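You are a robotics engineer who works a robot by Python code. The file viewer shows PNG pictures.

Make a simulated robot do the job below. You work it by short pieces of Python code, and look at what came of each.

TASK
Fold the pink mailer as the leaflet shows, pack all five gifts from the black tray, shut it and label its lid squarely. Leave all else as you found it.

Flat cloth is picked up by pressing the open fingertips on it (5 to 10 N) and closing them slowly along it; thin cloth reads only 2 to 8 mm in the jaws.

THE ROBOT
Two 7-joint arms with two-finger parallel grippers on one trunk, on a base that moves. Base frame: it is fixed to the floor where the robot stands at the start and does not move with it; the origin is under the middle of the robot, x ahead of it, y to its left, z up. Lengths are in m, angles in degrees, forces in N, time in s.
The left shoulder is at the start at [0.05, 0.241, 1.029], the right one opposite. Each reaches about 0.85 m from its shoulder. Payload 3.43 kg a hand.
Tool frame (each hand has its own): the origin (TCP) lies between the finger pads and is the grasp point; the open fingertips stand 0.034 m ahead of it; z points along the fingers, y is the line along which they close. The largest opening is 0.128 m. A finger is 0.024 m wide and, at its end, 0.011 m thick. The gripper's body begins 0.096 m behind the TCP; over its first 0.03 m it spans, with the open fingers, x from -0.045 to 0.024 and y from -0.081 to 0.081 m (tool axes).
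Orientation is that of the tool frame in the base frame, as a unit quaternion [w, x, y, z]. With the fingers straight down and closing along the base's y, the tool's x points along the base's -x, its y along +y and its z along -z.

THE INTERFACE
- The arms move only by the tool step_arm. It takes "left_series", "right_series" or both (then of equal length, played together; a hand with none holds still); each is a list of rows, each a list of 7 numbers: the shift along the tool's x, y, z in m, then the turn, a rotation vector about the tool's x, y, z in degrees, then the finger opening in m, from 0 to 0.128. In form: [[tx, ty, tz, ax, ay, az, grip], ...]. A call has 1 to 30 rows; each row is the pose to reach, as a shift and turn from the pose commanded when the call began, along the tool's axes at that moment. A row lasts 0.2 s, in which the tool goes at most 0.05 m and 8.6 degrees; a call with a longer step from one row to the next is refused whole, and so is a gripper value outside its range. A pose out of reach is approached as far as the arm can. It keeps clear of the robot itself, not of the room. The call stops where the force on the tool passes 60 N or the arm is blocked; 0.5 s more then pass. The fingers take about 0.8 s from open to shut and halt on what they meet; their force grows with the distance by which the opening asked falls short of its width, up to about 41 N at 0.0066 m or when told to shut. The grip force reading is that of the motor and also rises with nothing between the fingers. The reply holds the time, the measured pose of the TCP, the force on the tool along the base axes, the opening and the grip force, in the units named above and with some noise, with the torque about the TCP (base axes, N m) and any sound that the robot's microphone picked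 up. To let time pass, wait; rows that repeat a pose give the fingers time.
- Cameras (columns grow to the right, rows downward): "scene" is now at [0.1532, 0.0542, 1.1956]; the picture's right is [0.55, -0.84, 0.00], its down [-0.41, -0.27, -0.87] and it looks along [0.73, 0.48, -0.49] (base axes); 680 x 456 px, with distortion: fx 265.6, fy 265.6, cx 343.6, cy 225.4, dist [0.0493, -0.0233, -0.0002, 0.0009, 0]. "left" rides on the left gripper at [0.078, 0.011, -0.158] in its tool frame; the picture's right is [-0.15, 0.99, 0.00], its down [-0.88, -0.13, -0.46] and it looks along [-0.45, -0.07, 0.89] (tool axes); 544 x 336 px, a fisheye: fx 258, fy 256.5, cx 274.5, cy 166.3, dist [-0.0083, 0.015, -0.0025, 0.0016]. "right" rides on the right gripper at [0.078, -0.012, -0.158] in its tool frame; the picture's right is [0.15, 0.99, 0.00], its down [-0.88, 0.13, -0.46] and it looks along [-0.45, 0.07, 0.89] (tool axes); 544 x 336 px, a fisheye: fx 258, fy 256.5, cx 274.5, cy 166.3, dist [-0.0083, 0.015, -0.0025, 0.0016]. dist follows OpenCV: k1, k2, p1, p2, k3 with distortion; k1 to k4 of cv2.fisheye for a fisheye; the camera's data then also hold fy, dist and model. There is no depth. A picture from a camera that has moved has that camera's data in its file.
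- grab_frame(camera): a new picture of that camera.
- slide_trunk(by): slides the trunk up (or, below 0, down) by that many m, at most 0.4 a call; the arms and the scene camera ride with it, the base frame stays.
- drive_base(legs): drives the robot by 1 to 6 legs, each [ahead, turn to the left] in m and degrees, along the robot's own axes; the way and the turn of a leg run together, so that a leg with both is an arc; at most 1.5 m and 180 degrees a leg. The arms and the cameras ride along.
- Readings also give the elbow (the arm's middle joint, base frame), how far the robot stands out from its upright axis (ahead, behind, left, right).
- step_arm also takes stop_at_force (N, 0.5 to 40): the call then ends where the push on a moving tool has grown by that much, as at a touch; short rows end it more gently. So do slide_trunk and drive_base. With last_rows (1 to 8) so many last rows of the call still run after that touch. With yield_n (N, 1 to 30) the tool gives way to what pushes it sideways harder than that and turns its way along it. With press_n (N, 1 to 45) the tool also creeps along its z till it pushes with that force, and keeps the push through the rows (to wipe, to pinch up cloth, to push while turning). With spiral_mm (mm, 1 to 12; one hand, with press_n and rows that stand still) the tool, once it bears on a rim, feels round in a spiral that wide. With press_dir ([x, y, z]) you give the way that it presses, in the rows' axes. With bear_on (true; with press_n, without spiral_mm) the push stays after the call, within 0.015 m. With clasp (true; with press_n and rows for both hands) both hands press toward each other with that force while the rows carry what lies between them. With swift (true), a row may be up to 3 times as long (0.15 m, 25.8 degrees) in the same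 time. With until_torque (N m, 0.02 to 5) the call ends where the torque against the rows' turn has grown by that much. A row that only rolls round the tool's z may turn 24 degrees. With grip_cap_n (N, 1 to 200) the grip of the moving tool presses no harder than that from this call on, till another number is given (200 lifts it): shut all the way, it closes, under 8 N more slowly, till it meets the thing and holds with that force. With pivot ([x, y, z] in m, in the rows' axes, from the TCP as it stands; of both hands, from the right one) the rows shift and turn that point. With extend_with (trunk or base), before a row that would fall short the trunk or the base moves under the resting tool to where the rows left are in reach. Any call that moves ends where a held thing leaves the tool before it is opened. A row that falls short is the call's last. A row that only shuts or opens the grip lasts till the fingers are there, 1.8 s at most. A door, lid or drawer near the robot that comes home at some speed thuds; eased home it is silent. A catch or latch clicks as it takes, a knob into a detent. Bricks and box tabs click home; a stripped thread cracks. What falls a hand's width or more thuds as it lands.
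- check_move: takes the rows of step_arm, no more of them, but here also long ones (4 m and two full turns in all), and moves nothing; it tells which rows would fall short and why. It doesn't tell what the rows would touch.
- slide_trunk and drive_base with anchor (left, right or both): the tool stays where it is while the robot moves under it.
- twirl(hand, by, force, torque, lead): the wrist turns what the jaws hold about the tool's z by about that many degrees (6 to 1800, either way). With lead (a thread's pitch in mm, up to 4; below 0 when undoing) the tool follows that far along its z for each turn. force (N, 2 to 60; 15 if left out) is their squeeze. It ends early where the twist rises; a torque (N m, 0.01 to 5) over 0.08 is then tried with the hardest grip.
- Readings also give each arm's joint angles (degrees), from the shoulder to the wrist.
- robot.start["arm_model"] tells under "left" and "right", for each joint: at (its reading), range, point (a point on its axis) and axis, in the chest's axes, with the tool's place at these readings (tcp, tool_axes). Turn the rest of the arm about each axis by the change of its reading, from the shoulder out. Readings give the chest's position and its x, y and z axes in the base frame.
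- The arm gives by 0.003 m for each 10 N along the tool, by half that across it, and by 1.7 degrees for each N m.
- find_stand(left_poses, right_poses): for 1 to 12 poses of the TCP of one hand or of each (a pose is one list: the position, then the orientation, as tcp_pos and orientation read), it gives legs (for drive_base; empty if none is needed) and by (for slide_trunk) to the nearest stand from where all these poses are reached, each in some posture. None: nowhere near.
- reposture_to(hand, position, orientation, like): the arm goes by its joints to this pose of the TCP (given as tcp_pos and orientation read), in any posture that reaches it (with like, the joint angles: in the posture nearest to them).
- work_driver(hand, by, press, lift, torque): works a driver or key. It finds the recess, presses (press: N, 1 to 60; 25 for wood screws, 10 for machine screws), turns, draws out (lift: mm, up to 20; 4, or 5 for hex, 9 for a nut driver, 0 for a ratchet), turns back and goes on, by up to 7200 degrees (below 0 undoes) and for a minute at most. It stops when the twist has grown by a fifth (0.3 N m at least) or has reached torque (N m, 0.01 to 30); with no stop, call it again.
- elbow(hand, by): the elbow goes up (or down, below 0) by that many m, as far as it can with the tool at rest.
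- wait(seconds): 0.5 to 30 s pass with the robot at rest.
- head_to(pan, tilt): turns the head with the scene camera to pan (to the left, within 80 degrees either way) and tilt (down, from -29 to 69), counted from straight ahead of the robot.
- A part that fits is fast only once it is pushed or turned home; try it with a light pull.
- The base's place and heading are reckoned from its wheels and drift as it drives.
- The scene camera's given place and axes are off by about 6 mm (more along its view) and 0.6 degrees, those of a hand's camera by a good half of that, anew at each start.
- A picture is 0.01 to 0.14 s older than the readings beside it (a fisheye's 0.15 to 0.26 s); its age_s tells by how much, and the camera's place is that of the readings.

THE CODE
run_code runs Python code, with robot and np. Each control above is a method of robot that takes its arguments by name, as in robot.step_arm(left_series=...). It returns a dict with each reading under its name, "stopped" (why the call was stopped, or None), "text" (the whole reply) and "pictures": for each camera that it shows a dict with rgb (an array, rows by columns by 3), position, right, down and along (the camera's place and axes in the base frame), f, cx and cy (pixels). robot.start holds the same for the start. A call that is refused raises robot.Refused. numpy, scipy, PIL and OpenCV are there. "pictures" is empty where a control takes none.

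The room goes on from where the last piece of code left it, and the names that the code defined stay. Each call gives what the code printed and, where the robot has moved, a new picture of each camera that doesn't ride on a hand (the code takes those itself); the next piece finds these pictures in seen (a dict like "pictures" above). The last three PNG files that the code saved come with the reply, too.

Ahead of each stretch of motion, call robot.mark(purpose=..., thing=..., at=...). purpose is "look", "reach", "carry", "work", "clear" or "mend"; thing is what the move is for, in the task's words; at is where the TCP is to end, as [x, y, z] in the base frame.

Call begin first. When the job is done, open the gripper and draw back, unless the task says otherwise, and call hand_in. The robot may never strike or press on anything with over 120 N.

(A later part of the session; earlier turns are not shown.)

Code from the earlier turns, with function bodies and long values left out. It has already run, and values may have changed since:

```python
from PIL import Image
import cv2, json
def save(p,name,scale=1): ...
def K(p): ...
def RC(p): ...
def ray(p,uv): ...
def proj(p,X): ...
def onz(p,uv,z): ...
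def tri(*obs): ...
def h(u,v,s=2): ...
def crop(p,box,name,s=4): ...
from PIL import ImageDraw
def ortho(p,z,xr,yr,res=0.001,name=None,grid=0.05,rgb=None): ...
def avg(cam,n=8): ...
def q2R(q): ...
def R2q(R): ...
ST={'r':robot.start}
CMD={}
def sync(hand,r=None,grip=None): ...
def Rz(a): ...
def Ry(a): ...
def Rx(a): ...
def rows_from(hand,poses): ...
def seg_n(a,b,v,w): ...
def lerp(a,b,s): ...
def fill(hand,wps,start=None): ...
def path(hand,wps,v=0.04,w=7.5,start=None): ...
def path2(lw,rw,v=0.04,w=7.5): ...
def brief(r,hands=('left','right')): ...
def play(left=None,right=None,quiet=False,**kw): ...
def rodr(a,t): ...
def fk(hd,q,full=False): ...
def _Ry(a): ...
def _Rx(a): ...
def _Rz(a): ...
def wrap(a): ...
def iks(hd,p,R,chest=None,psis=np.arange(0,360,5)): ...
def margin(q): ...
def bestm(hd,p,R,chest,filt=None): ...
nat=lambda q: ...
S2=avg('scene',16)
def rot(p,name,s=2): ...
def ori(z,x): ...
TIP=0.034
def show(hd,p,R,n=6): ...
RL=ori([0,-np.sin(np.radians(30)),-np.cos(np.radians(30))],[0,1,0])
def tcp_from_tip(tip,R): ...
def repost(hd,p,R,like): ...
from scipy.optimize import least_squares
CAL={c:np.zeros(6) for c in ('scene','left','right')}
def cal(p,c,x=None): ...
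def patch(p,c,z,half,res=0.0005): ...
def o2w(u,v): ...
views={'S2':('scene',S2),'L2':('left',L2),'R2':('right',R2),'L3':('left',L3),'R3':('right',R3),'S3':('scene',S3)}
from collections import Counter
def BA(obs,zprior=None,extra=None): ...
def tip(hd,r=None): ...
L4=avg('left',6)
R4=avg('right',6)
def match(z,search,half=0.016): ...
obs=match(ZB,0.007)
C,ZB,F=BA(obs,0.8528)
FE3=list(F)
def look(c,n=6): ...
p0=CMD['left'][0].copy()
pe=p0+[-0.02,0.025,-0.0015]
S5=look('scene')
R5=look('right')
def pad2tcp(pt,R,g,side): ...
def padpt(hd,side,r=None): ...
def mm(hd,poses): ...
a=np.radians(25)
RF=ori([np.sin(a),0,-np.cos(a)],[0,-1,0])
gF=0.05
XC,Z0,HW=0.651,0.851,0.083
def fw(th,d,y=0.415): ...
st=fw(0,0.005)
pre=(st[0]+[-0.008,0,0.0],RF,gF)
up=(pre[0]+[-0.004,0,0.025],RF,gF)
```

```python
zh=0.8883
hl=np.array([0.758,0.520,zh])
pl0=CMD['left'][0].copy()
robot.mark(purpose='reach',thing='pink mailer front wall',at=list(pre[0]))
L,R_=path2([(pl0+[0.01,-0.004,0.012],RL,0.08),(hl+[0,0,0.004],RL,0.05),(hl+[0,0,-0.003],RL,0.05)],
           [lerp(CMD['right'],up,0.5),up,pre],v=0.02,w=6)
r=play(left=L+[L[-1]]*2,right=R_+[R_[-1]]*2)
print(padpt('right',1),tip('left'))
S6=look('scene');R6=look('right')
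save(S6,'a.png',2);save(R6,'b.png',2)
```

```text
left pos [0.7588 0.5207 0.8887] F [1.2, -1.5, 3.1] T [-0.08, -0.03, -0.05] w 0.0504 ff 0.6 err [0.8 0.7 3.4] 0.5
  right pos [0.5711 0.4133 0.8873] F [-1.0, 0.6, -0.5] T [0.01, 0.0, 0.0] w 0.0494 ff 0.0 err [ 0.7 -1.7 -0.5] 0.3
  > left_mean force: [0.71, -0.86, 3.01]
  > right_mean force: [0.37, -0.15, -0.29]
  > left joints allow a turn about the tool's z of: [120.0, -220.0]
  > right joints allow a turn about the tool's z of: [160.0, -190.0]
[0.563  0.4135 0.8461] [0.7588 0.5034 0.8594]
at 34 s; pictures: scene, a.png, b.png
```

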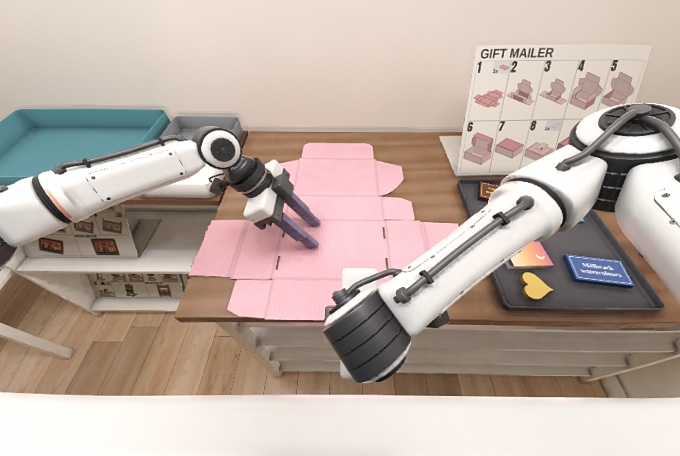

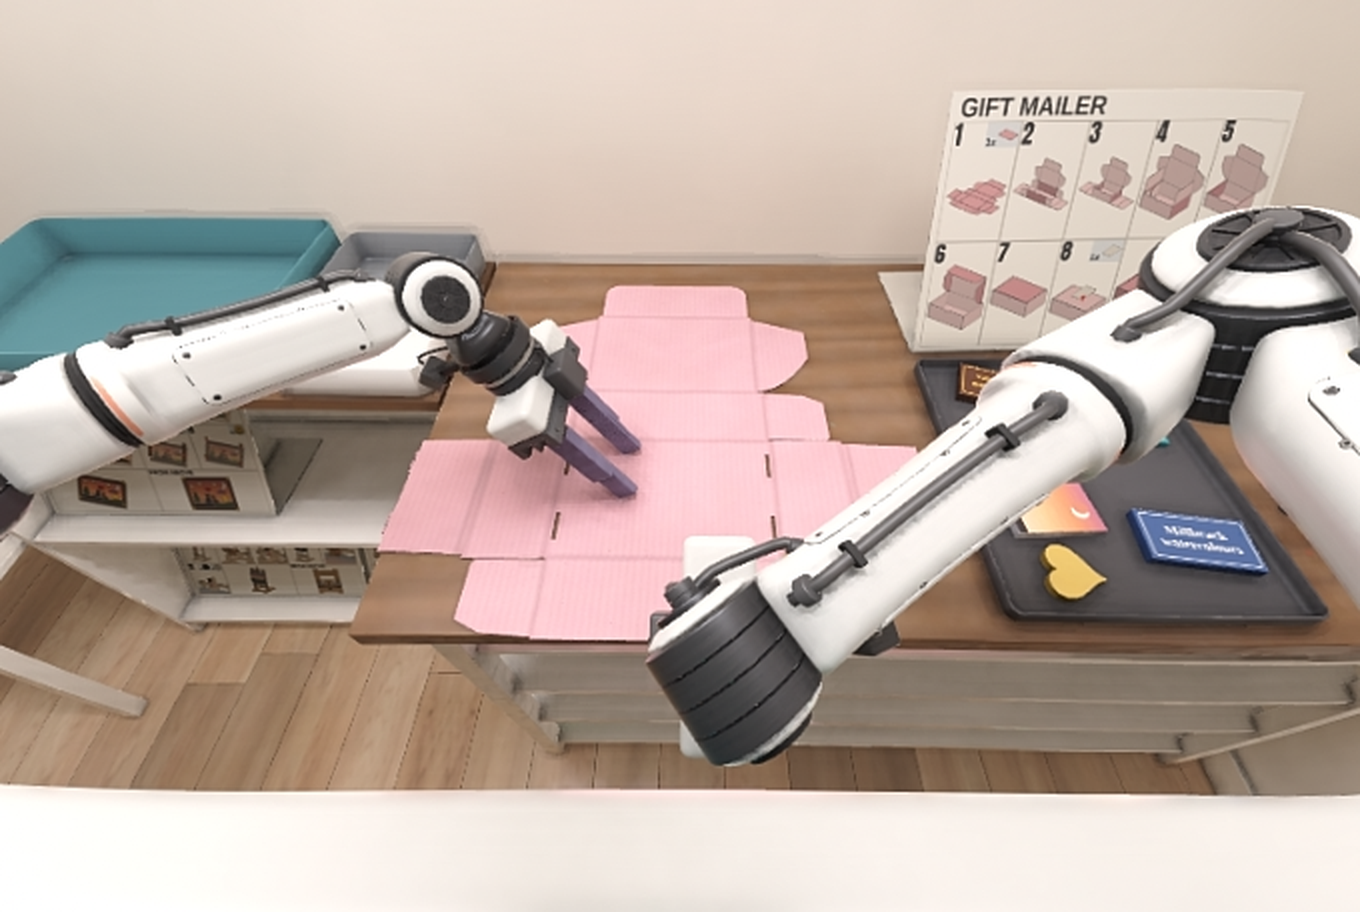

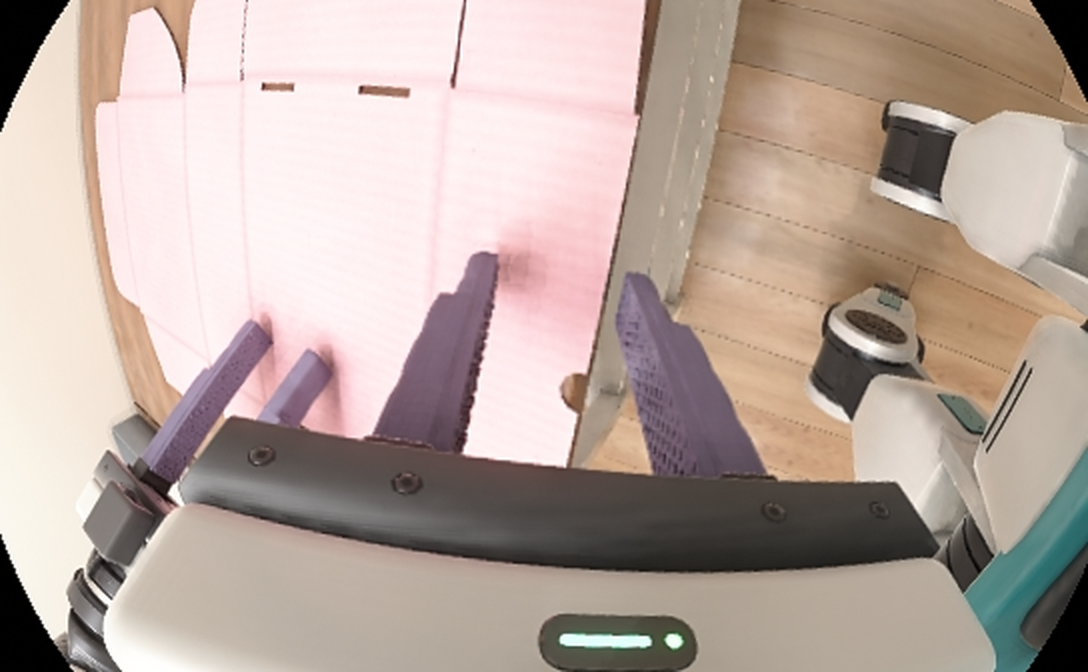

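```python
hl2=(hl+[0,0,-0.006],RL,0.05)
seq=[fw(0,0.005)]
seq=[(seq[0][0]+[0.001,0,0],RF,gF)]*1
for th,d in [(4,0.005),(9,0.006),(15,0.007),(22,0.009),(30,0.011),(40,0.014),(50,0.018)]:
    s=fw(th,d); seq.append((s[0]+[0.0015,0,0],RF,gF))
robot.mark(purpose='work',thing='pink mailer front wall',at=list(seq[-1][0]))
r=play(left=[hl2],right=[lerp(CMD['right'],seq[0],0.6)]+seq+[seq[-1]]*2)
S6=look('scene');R6=look('right')
save(S6,'a.png',2);save(R6,'b.png',2)
```

```text
left pos [0.7611 0.5207 0.8884] F [4.4, 1.4, 8.9] T [-0.03, 0.03, 0.0] w 0.05 ff 0.0 err [3.1 0.7 6.1] 0.7
  right pos [0.6132 0.4133 0.9408] F [-5.7, -1.2, 0.0] T [-0.04, 0.21, 0.07] w 0.0503 ff 2.9 err [-1.8 -1.7  1.2] 0.9
  > left_mean force: [4.64, 0.76, 8.72]
  > right_mean force: [-5.52, -1.11, -0.02]
  > left joints allow a turn about the tool's z of: [120.0, -220.0]
  > right joints allow a turn about the tool's z of: [160.0, -210.0]
at 36 s; pictures: scene, a.png, b.png
```

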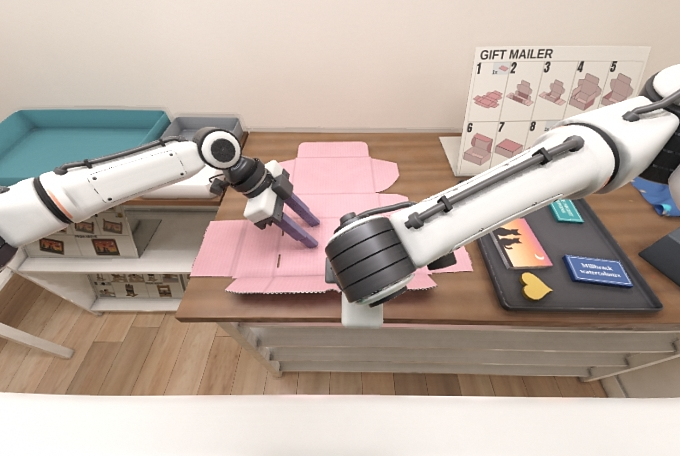

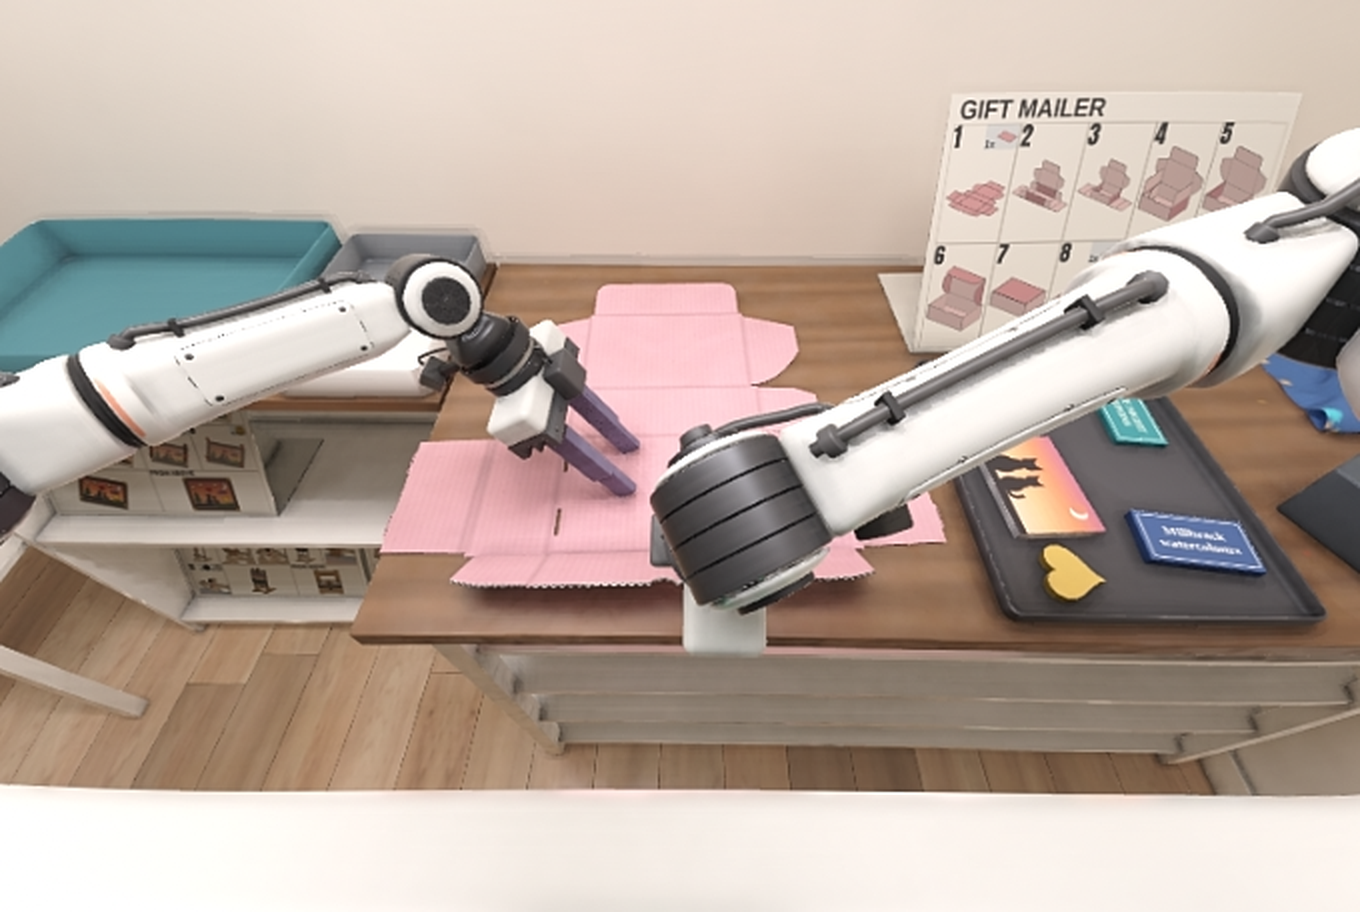

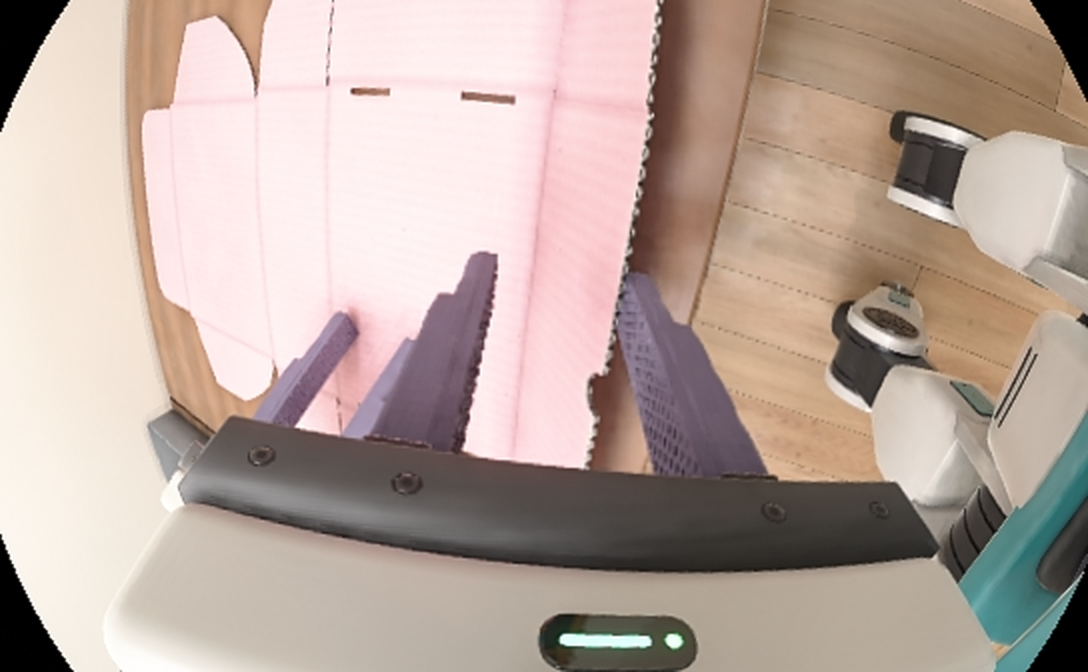

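```python
def T4(R=np.eye(3),t=(0,0,0)):
    T=np.eye(4);T[:3,:3]=R;T[:3,3]=t;return T
# each panel frame: u (x axis) points away from its hinge, w (y) along the hinge, z = inner face normal
HX,HY,HE,HH=0.0793,0.123,0.1195,0.083
def rect(l,w): return [(0,-w),(l,-w),(l,w),(0,w)]
def ear(s): return [(0,s*0.003),(0.075,s*0.003),(0.075,s*0.065),(0.05,s*0.078),(0,s*0.082)]
def dust(s): return [(0,s*0.002),(0.02,s*0.007),(0.04,s*0.022),(0.06,s*0.045),(0.075,s*0.068),(0.075,s*0.121),(0,s*0.149)]
inner=[(0,-0.0765),(0.0805,-0.074),(0.0805,-0.056),(0.0835,-0.055),(0.0835,-0.029),(0.0805,-0.028),(0.0805,0.028),(0.0835,0.029),(0.0835,0.055),(0.0805,0.056),(0.0805,0.074),(0,0.0765)]
PAN={ # name:(parent,origin,yaw,polygon)
 'F':('base',(-HX,0),180,[(0,-HE),(HH,-HE),(HH,-0.011),(HH-0.011,0),(HH,0.011),(HH,HE),(0,HE)]),
 'B':('base',(HX,0),0,rect(HH,HE)),
 'FL':('F',(0,-HE),-90,ear(1)),'FR':('F',(0,HE),90,ear(-1)),
 'BL':('B',(0,HE),90,ear(-1)),'BR':('B',(0,-HE),-90,ear(1)),
 'lid':('B',(HH,0),0,rect(0.154,0.112)),
 'DL':('lid',(0,0.112),90,dust(-1)),'DR':('lid',(0,-0.112),-90,dust(1)),
 'T':('lid',(0.154,0),0,[(0,-0.107),(0.062,-0.107),(0.072,-0.103),(0.0765,-0.093),(0.0765,0.093),(0.072,0.103),(0.062,0.107),(0,0.107)]),
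 'L':('base',(0,HY),90,rect(HH,0.0805)),'R':('base',(0,-HY),-90,rect(HH,0.0805)),
 'Ls':('L',(HH,0),0,rect(0.007,0.0765)),'Rs':('R',(HH,0),0,rect(0.007,0.0765)),
 'Li':('Ls',(0.007,0),0,inner),'Ri':('Rs',(0.007,0),0,inner)}
BX={'x':0.730,'y':0.460,'z':0.8515,'yaw':0.,'pitch':0.,'roll':0.}; BX.update({k:0. for k in PAN})
def frames(b):
    Tf={'base':T4(Rz(b['yaw'])@Ry(b['pitch'])@Rx(b['roll']),(b['x'],b['y'],b['z']))}
    for k,(par,o,yw,poly) in PAN.items():
        Tf[k]=Tf[par]@T4(_Rz(np.radians(yw))@_Ry(-np.radians(b[k])),(o[0],o[1],0))
    return Tf
def pp(b,k,u,w,n=0,Tf=None):
    Tf=Tf or frames(b); return (Tf[k]@np.array([u,w,n,1.]))[:3]
def polys(b,n=0.0):
    Tf=frames(b); out={}
    for k in Tf:
        poly=[(-HX,-HY),(HX,-HY),(HX,HY),(-HX,HY)] if k=='base' else PAN[k][3]
        out[k]=np.array([pp(b,k,u,w,n,Tf) for u,w in poly])
    for i,(sx,sy) in enumerate([(1,1),(1,-1),(-1,1),(-1,-1)]):
        out['slot%d'%i]=np.array([pp(b,'base',sx*u,sy*w,0.0015,Tf) for u,w in [(0.026,0.114),(0.058,0.114),(0.058,0.1185),(0.026,0.1185)]])
    return out
def overlay(p,b,name,s=2,box=None,keys=None,pts=None):
    H,W=p['rgb'].shape[:2]; box=box or (0,0,W,H)
    I=Image.fromarray(p['rgb']).crop(box); I=I.resize((int(I.width*s),int(I.height*s)),Image.BICUBIC); d=ImageDraw.Draw(I)
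    if b:
      for k,P_ in polys(b).items():
        if keys and k not in keys: continue
        Q=np.vstack([np.linspace(P_[i],P_[(i+1)%len(P_)],8) for i in range(len(P_))])
        uv=(proj(p,Q)-box[:2]+.5)*s-.5
        ok=((Q-p['position'])@p['along'])>0.01
        for i in range(len(uv)-1):
            if ok[i] and ok[i+1]: d.line([tuple(uv[i]),tuple(uv[i+1])],fill=(0,160,0) if k not in('base',) else (0,0,255),width=1)
    if pts is not None:
        for uv in (proj(p,pts)-box[:2]+.5)*s-.5: d.ellipse([uv[0]-2,uv[1]-2,uv[0]+2,uv[1]+2],outline=(255,0,0))
    I.save(name)
def fit(b,free,clicks):
    # clicks: (pic,(panel,u,w[,n]),(px,py))
    def res(x):
        c=dict(b); c.update({k:(v/1000 if k in 'xyz' else v) for k,v in zip(free,x)}); Tf=frames(c)
        return np.concatenate([proj(p,pp(c,*(tuple(f)+(0,))[:4],Tf=Tf))[0]-np.array(uv) for p,f,uv in clicks])
    s=least_squares(res,[b[k]*1000 if k in 'xyz' else b[k] for k in free],loss='soft_l1')
    c=dict(b); c.update({k:(v/1000 if k in 'xyz' else v) for k,v in zip(free,s.x)})
    print({k:round(c[k],4) for k in free},'res',np.round(np.hypot(*s.fun.reshape(-1,2).T),1)); return c
BX=fit(BX,['x','y','yaw','F'],[(R6,('base',-0.042,-0.1162,.0015),h(488,98)),(R6,('base',0.042,-0.1162,.0015),h(370,91)),(S6,('base',-0.042,0.1162,.0015),h(557,521)),(S6,('Li',0.0805,0.074),h(384,551)),(S6,('Ri',0.0805,-0.074),h(945,542)),(S6,('FL',0.075,0.065),h(450,580)),(S6,('FR',0.075,-0.065),h(875,572)),(R6,('F',0.083,0.011),h(607,373))])
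overlay(S6,BX,'a.png',4,(170,120,500,340));overlay(R6,BX,'b.png',2.5)
```

```text
{'x': np.float64(0.7406), 'y': np.float64(0.4607), 'yaw': np.float64(1.7854), 'F': np.float64(41.6655)} res [1.3 1.2 0.3 2.4 0.4 0.5 0.2 0.9]
at 36 s; pictures: a.png, b.png
```

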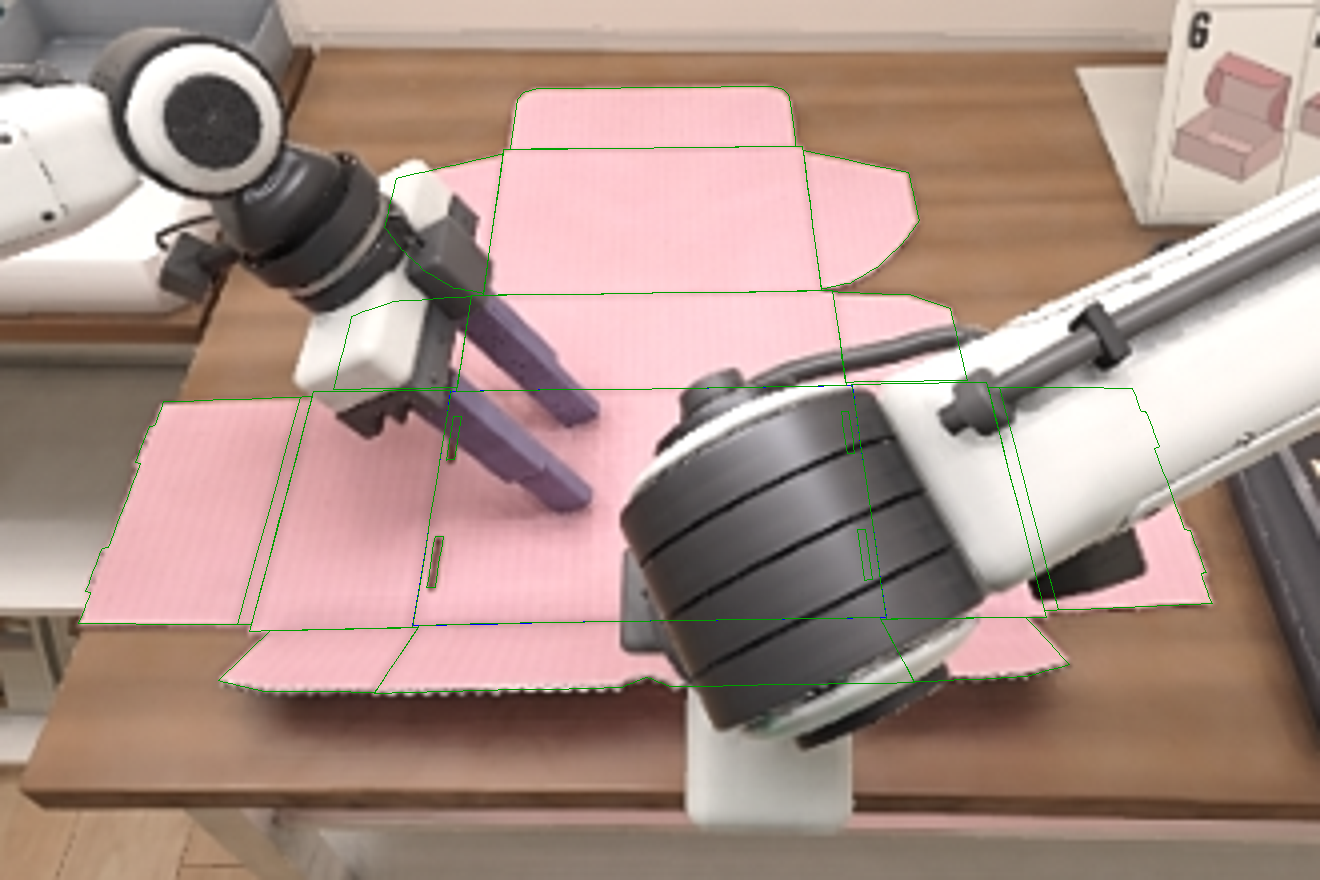

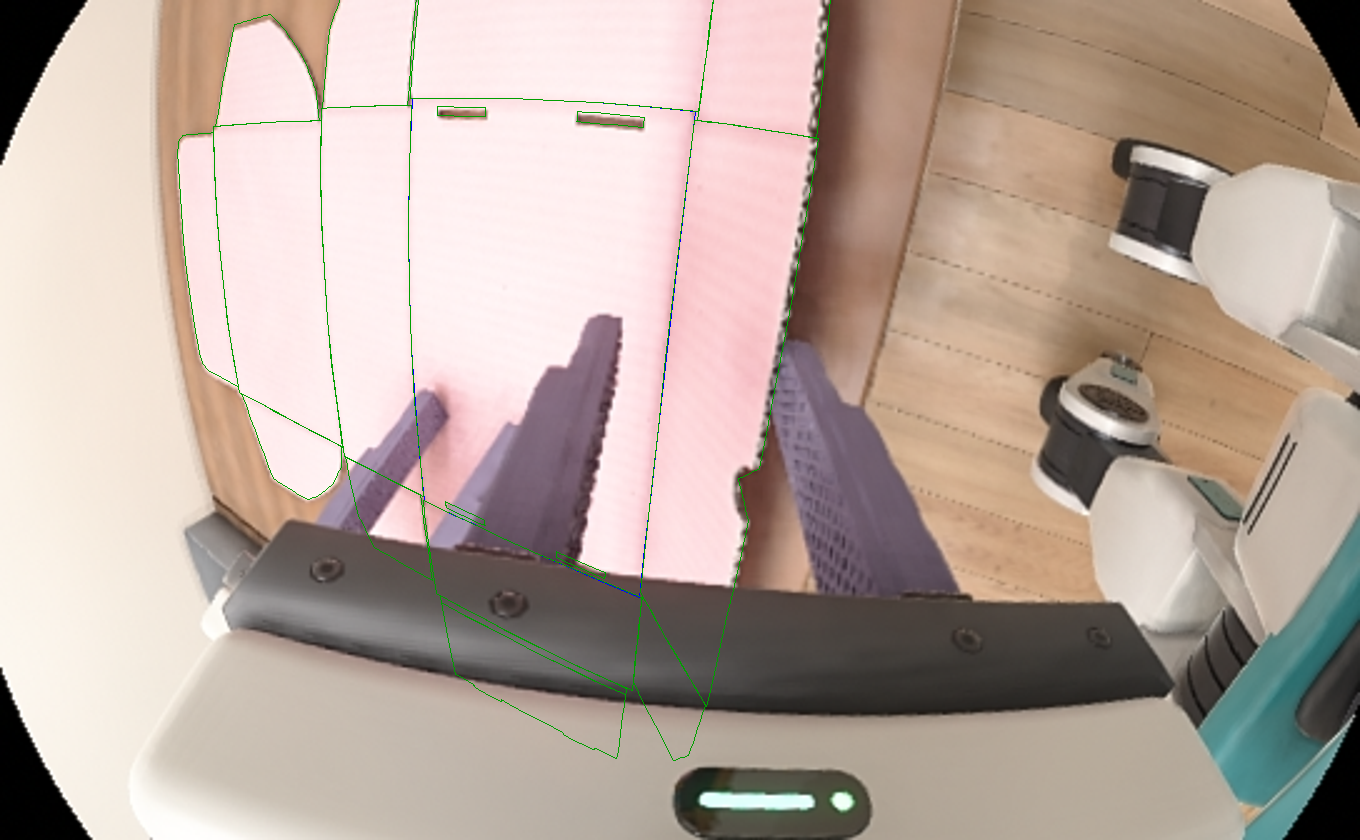

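```python
XC=0.6625
def fw2(th,rad,y=0.415):
    t=np.radians(th); n=np.array([np.sin(t),0,np.cos(t)])
    if th<65:
        E=np.array([XC-HW*np.cos(t),y,Z0+HW*np.sin(t)])-0.0015*n
        pt=E+(HW-rad)*np.array([np.sin(a),0,-np.cos(a)])
    else: pt=np.array([XC-rad*np.cos(t),y,Z0+rad*np.sin(t)])-0.0015*n
    return (pad2tcp(pt,RF,gF,1),RF,gF)
hl2=(hl+[0,0,-0.009],RL,0.05)
seq=[CMD['right']]+[fw2(t,r_) for t,r_ in [(50,0.076),(58,0.075),(66,0.074),(75,0.073),(84,0.072),(93,0.071),(102,0.070),(110,0.069),(118,0.068)]]
robot.mark(purpose='work',thing='pink mailer front wall',at=list(seq[-1][0]))
r=play(left=[hl2],right=seq+[seq[-1]]*2)
S7=look('scene');R7=look('right')
b=dict(BX);b['F']=118
overlay(S7,b,'a.png',4,(170,120,500,340));overlay(R7,b,'b.png',2.5)
```

```text
left pos [0.7611 0.5208 0.8883] F [1.9, 1.6, 14.4] T [-0.01, 0.11, 0.02] w 0.05 ff 0.0 err [3.1 0.8 9. ] 0.8
  right pos [0.7024 0.4143 0.9538] F [-1.7, 0.5, 3.1] T [0.02, 0.06, 0.03] w 0.0495 ff 0.9 err [ 1.  -0.7  0.7] 0.3
  > left_mean force: [2.3, 1.84, 14.0]
  > right_mean force: [-1.99, 0.22, 2.16]
  > left joints allow a turn about the tool's z of: [120.0, -220.0]
  > right joints allow a turn about the tool's z of: [190.0, -190.0]
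at 39 s; pictures: scene, a.png, b.png
```

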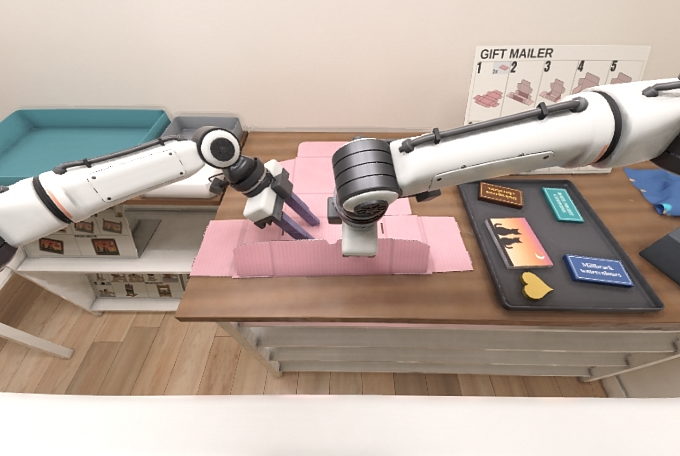

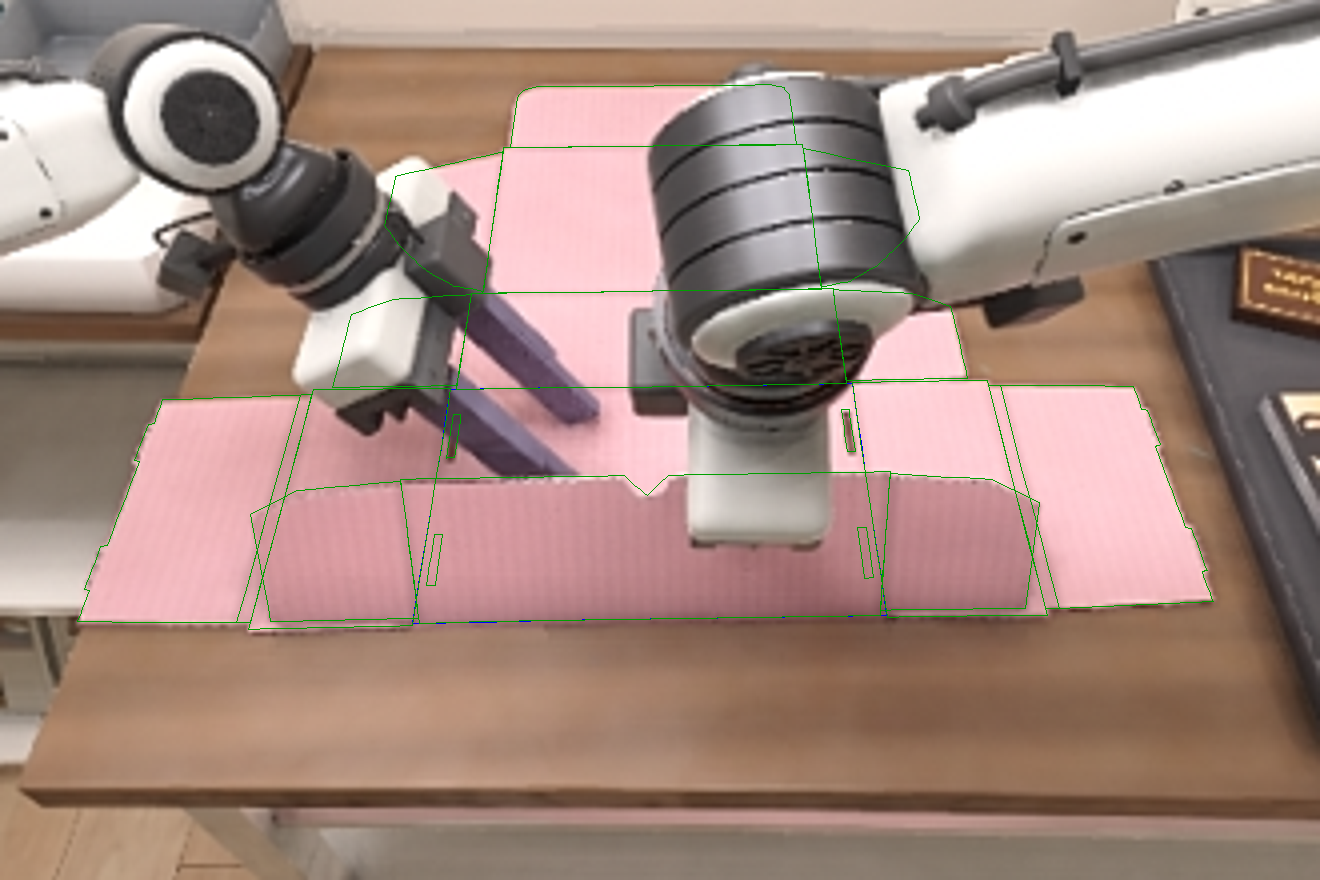

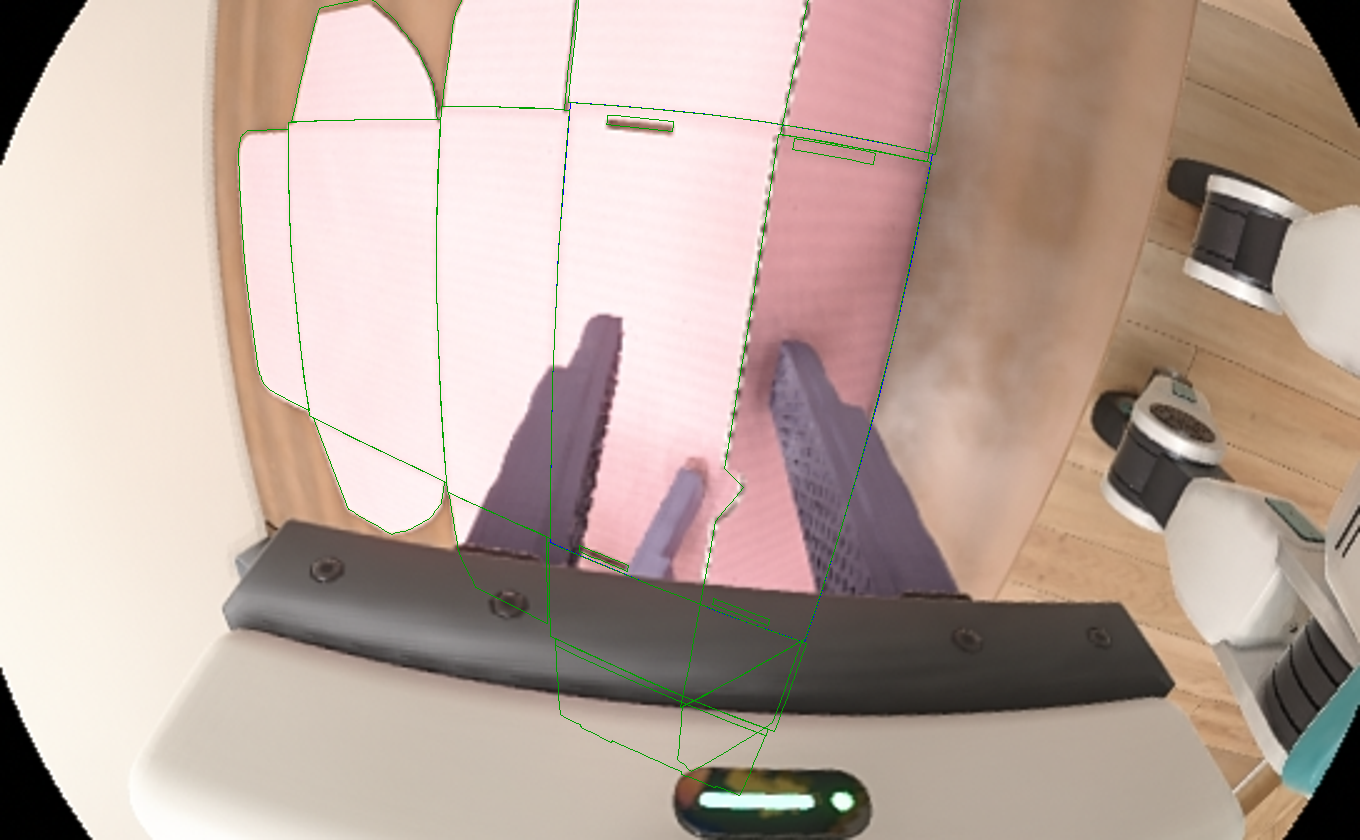

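```python
seq=[fw2(t,r_) for t,r_ in [(108,0.068),(98,0.068),(88,0.068),(78,0.068),(70,0.068)]]
robot.mark(purpose='clear',thing='pink mailer front wall',at=list(seq[-1][0]))
r=play(right=seq+[seq[-1]]*2)
S8=look('scene');R8=look('right')
b=dict(BX);b['F']=90
overlay(S8,b,'a.png',4,(170,120,500,340));overlay(R8,b,'b.png',2.5)
```

```text
right pos [0.6452 0.4148 0.9546] F [-1.4, 0.3, 0.7] T [-0.01, 0.04, 0.03] w 0.0496 ff 0.1 err [-0.9 -0.2 -1.2] 0.4
  > left_mean force: [2.21, 1.93, 14.56]
  > right_mean force: [-1.08, -0.02, 0.21]
  > right joints allow a turn about the tool's z of: [170.0, -200.0]
at 41 s; pictures: scene, a.png, b.png
```

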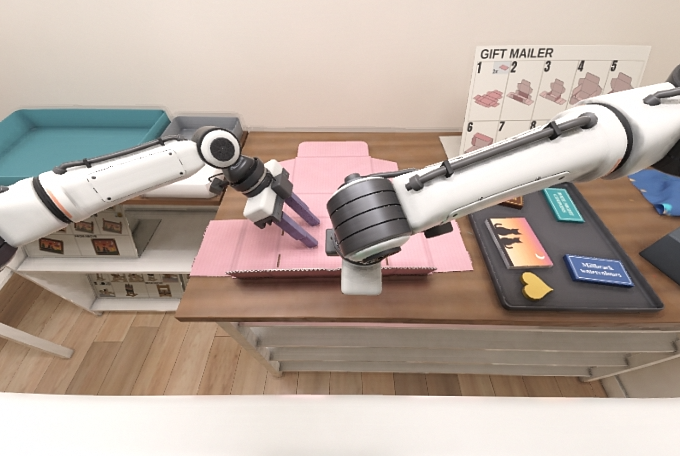

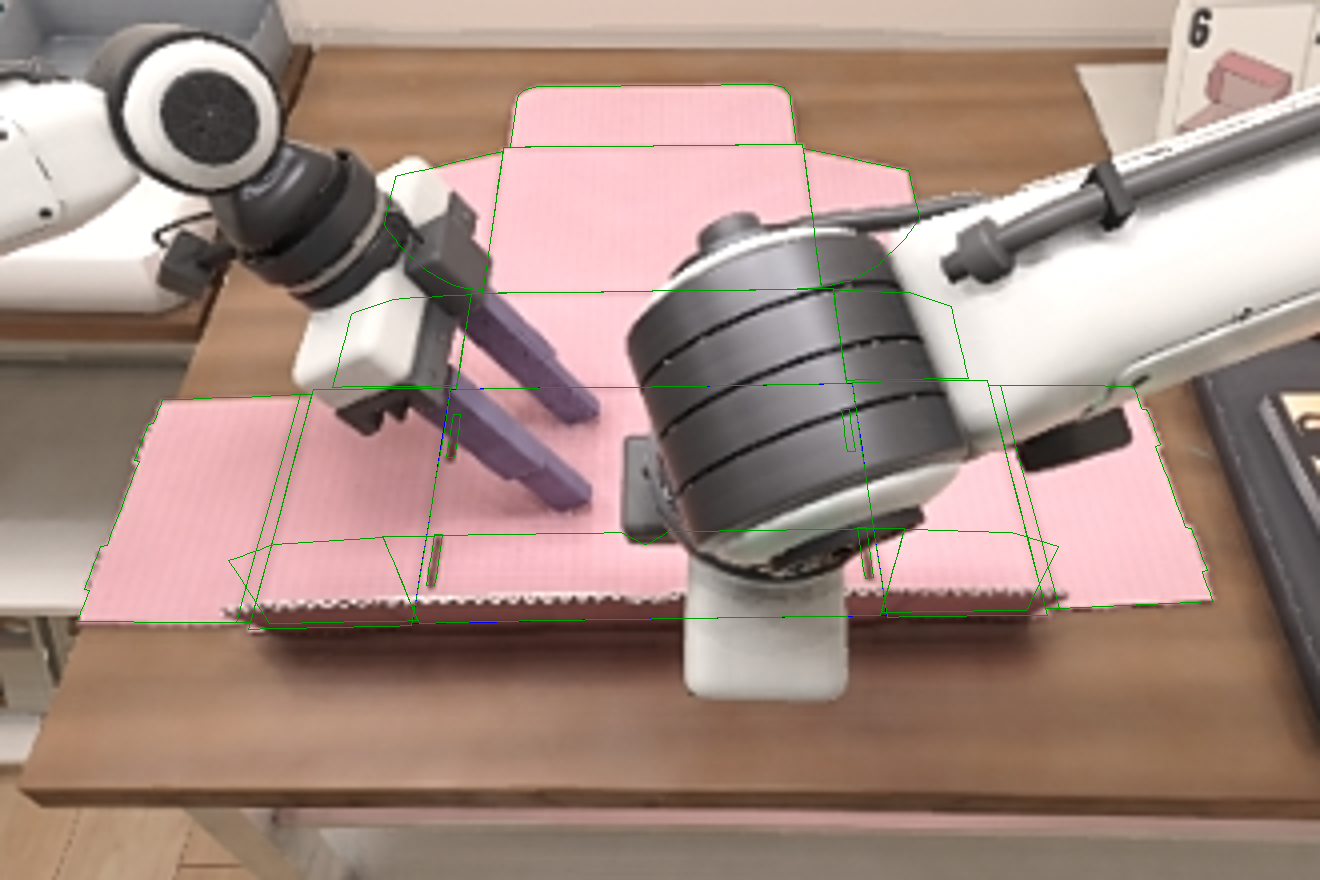

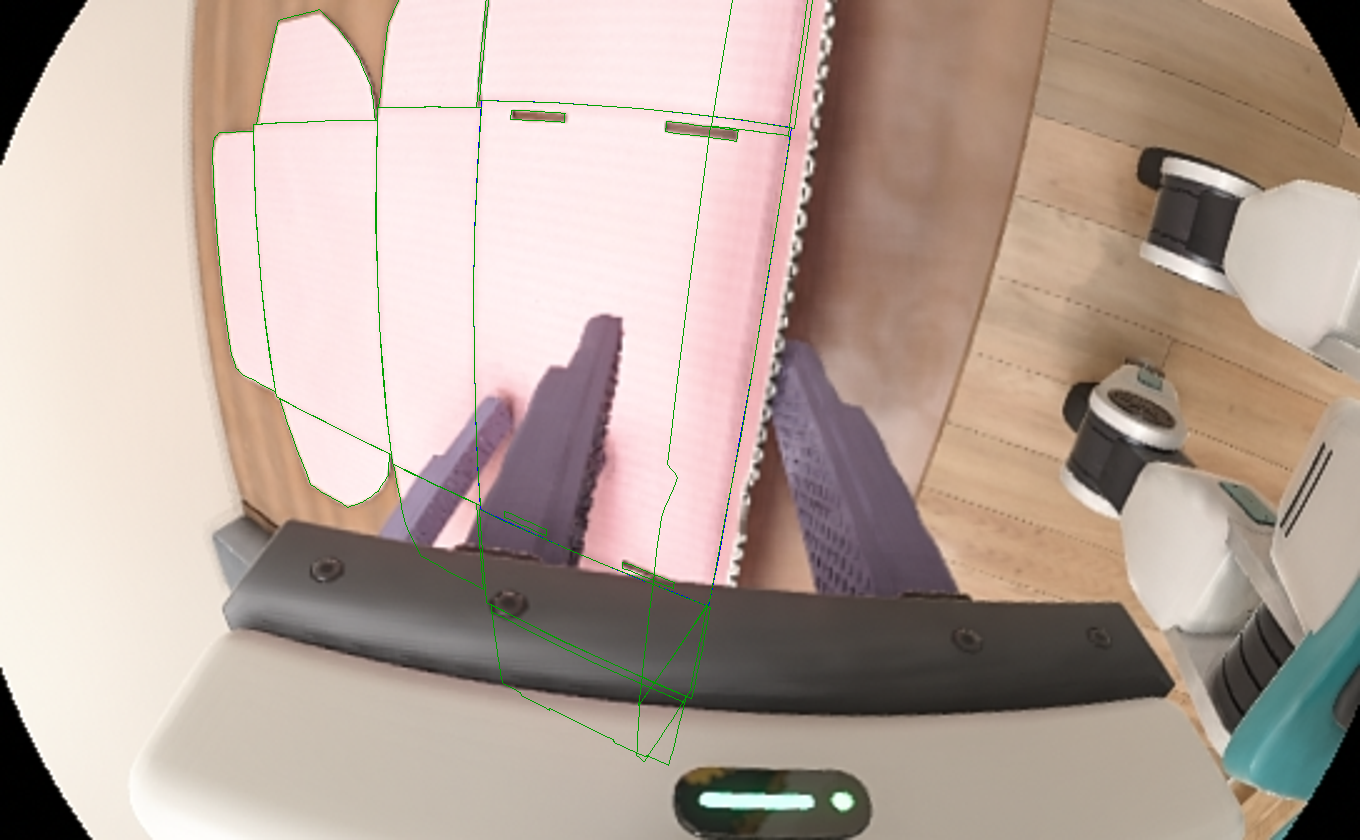

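```python
r=robot.wait(seconds=2); ST['r']=r; brief(r)
BX=fit(BX,['F'],[(S8,('FL',0.075,0.065),(170+(221+.5)/4-.5,120+(612+.5)/4-.5)),(S8,('FR',0.075,-0.065),(170+(1068+.5)/4-.5,120+(596+.5)/4-.5))])
```

```text
left pos [0.7611 0.5208 0.8883] F [2.1, 1.9, 14.4] T [-0.03, 0.09, 0.04] w 0.05 ff 0.0 err [3.1 0.8 9. ] 0.7
  right pos [0.6453 0.4148 0.9544] F [-0.8, -0.8, 0.4] T [-0.04, 0.02, 0.01] w 0.0495 ff 0.4 err [-0.8 -0.2 -1.4] 0.4
  > left_mean force: [2.12, 2.01, 14.4]
  > right_mean force: [-0.95, -0.04, 0.07]
{'F': np.float64(68.3852)} res [0.7 0.1]
at 43 s; pictures: scene
```

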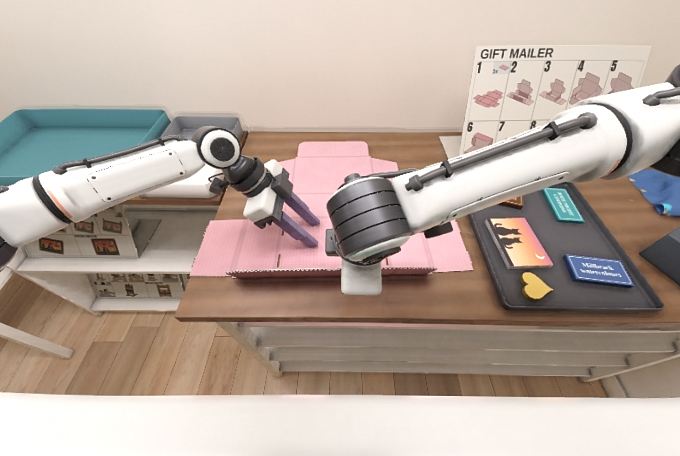

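```python
seq=[fw2(t,r_) for t,r_ in [(58,0.068),(48,0.068),(38,0.068),(30,0.068)]]
hl=np.array([0.790,0.520,zh])
L=[CMD['left'],CMD['left'],CMD['left'],(np.array([0.760,0.52,zh+0.002]),RL,0.05),(np.array([0.766,0.52,zh+0.007]),RL,0.035),(np.array([0.78,0.52,zh+0.007]),RL,0.02),(hl+[0,0,0.004],RL,0.015),(hl+[0,0,-0.002],RL,0.015),(hl+[0,0,-0.007],RL,0.015),(hl+[0,0,-0.009],RL,0.015)]
robot.mark(purpose='work',thing='pink mailer base',at=list(hl))
r=play(left=L+[L[-1]],right=seq)
S8=look('scene');R8=look('right')
b=dict(BX);b['F']=45
overlay(S8,b,'a.png',4,(170,120,500,340));overlay(R8,b,'b.png',2.5)
```

```text
left pos [0.791  0.5206 0.8894] F [-2.0, 3.9, 16.4] T [0.05, 0.08, -0.03] w 0.0149 ff 0.0 err [ 1.   0.6 10.1] 0.7
  right pos [0.6035 0.416  0.9179] F [0.1, 0.9, 0.0] T [0.03, 0.01, -0.03] w 0.0497 ff 0.0 err [-1.   1.  -1.1] 0.3
  > left joints allow a turn about the tool's z of: [120.0, -230.0]
  > right joints allow a turn about the tool's z of: [160.0, -220.0]
at 45 s; pictures: scene, a.png, b.png
```

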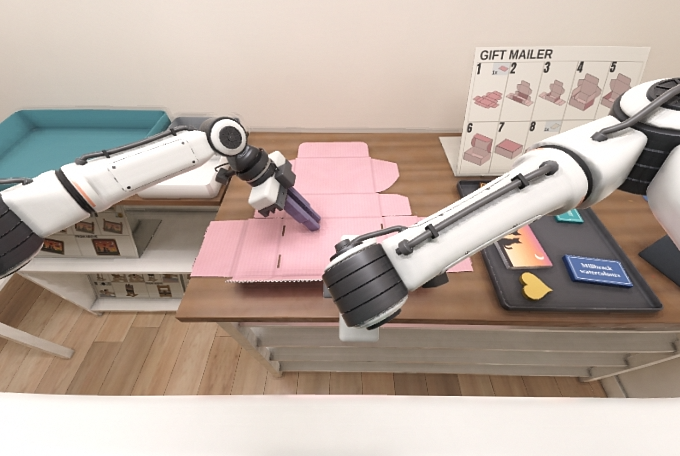

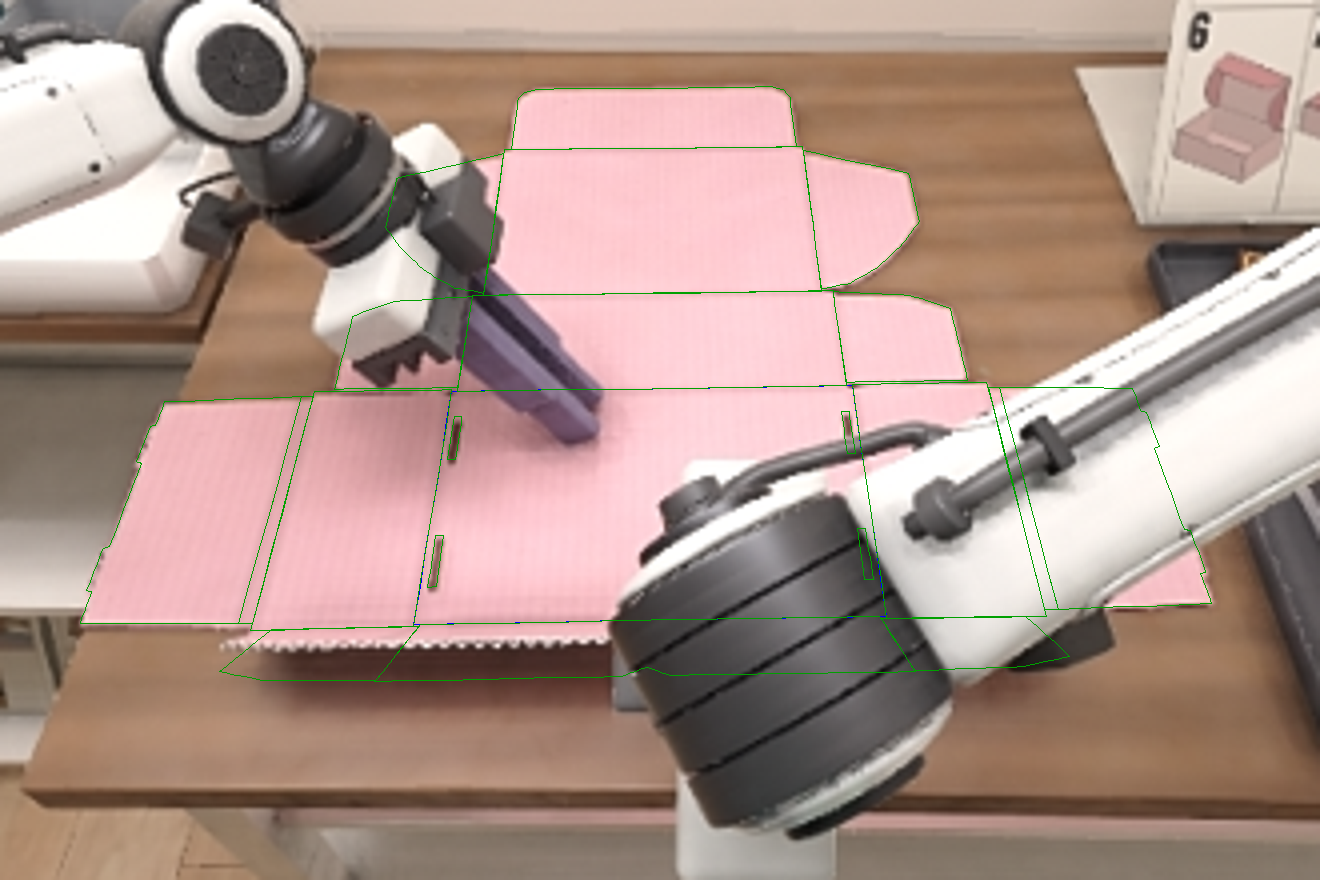

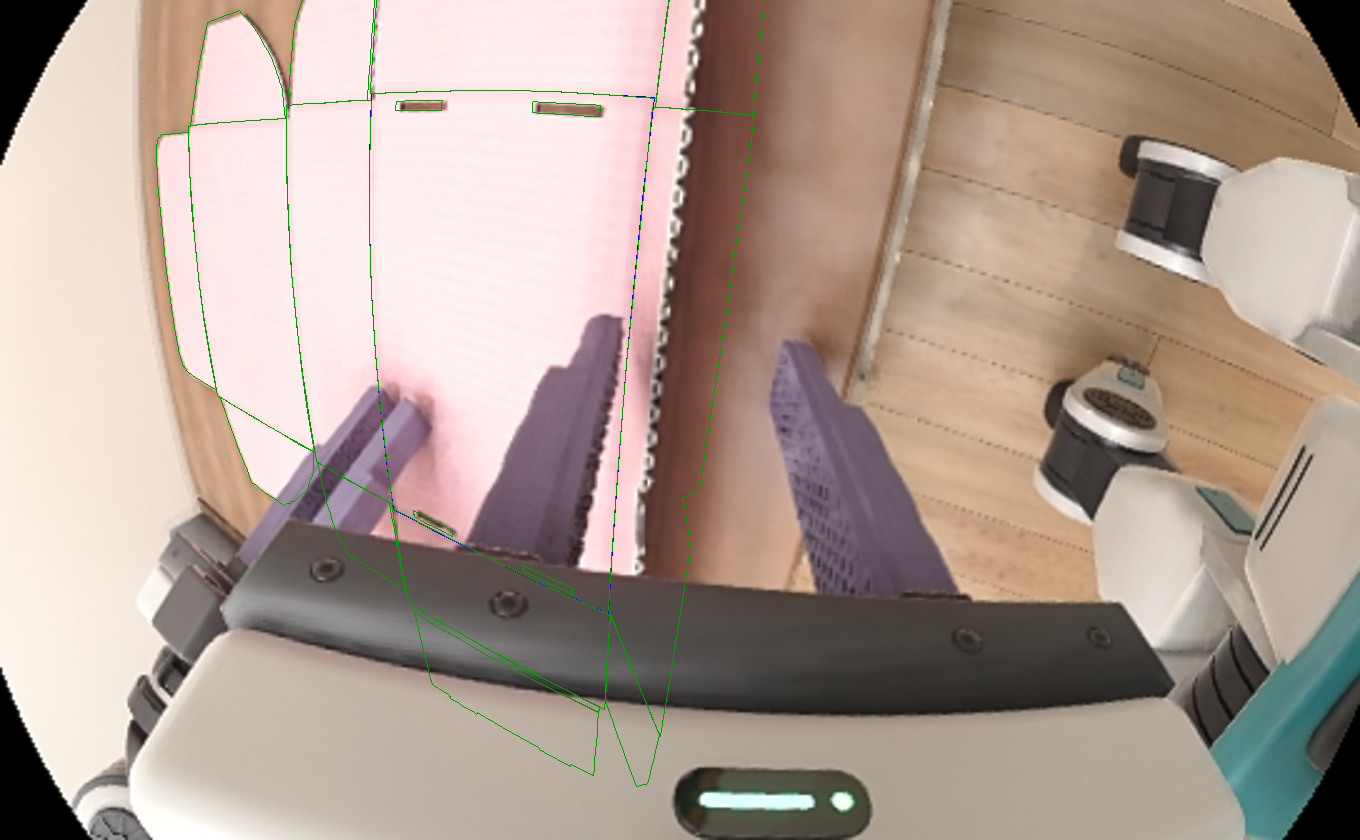

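```python
seq=[fw2(t,r_,0.42) for t,r_ in [(42,0.068),(55,0.068),(68,0.068),(82,0.068),(96,0.068),(110,0.068),(124,0.068),(137,0.068),(149,0.068),(158,0.068),(165,0.068),(169,0.068)]]
robot.mark(purpose='work',thing='pink mailer front wall',at=list(seq[-1][0]))
r=play(right=seq+[seq[-1]]*2)
S8=look('scene');R8=look('right')
b=dict(BX);b['F']=170
overlay(S8,b,'a.png',4,(170,120,500,340));overlay(R8,b,'b.png',2.5)
```

```text
right pos [0.7357 0.4203 0.9153] F [-7.1, -2.4, 19.6] T [-0.03, 0.59, 0.11] w 0.05 ff 0.0 err [-1.6  0.3  8.5] 1.2
  > left_mean force: [1.32, 2.15, 14.51]
  > right_mean force: [-8.97, -3.03, 25.16]
  > right joints allow a turn about the tool's z of: [230.0, -190.0]
at 48 s; pictures: scene, a.png, b.png
```

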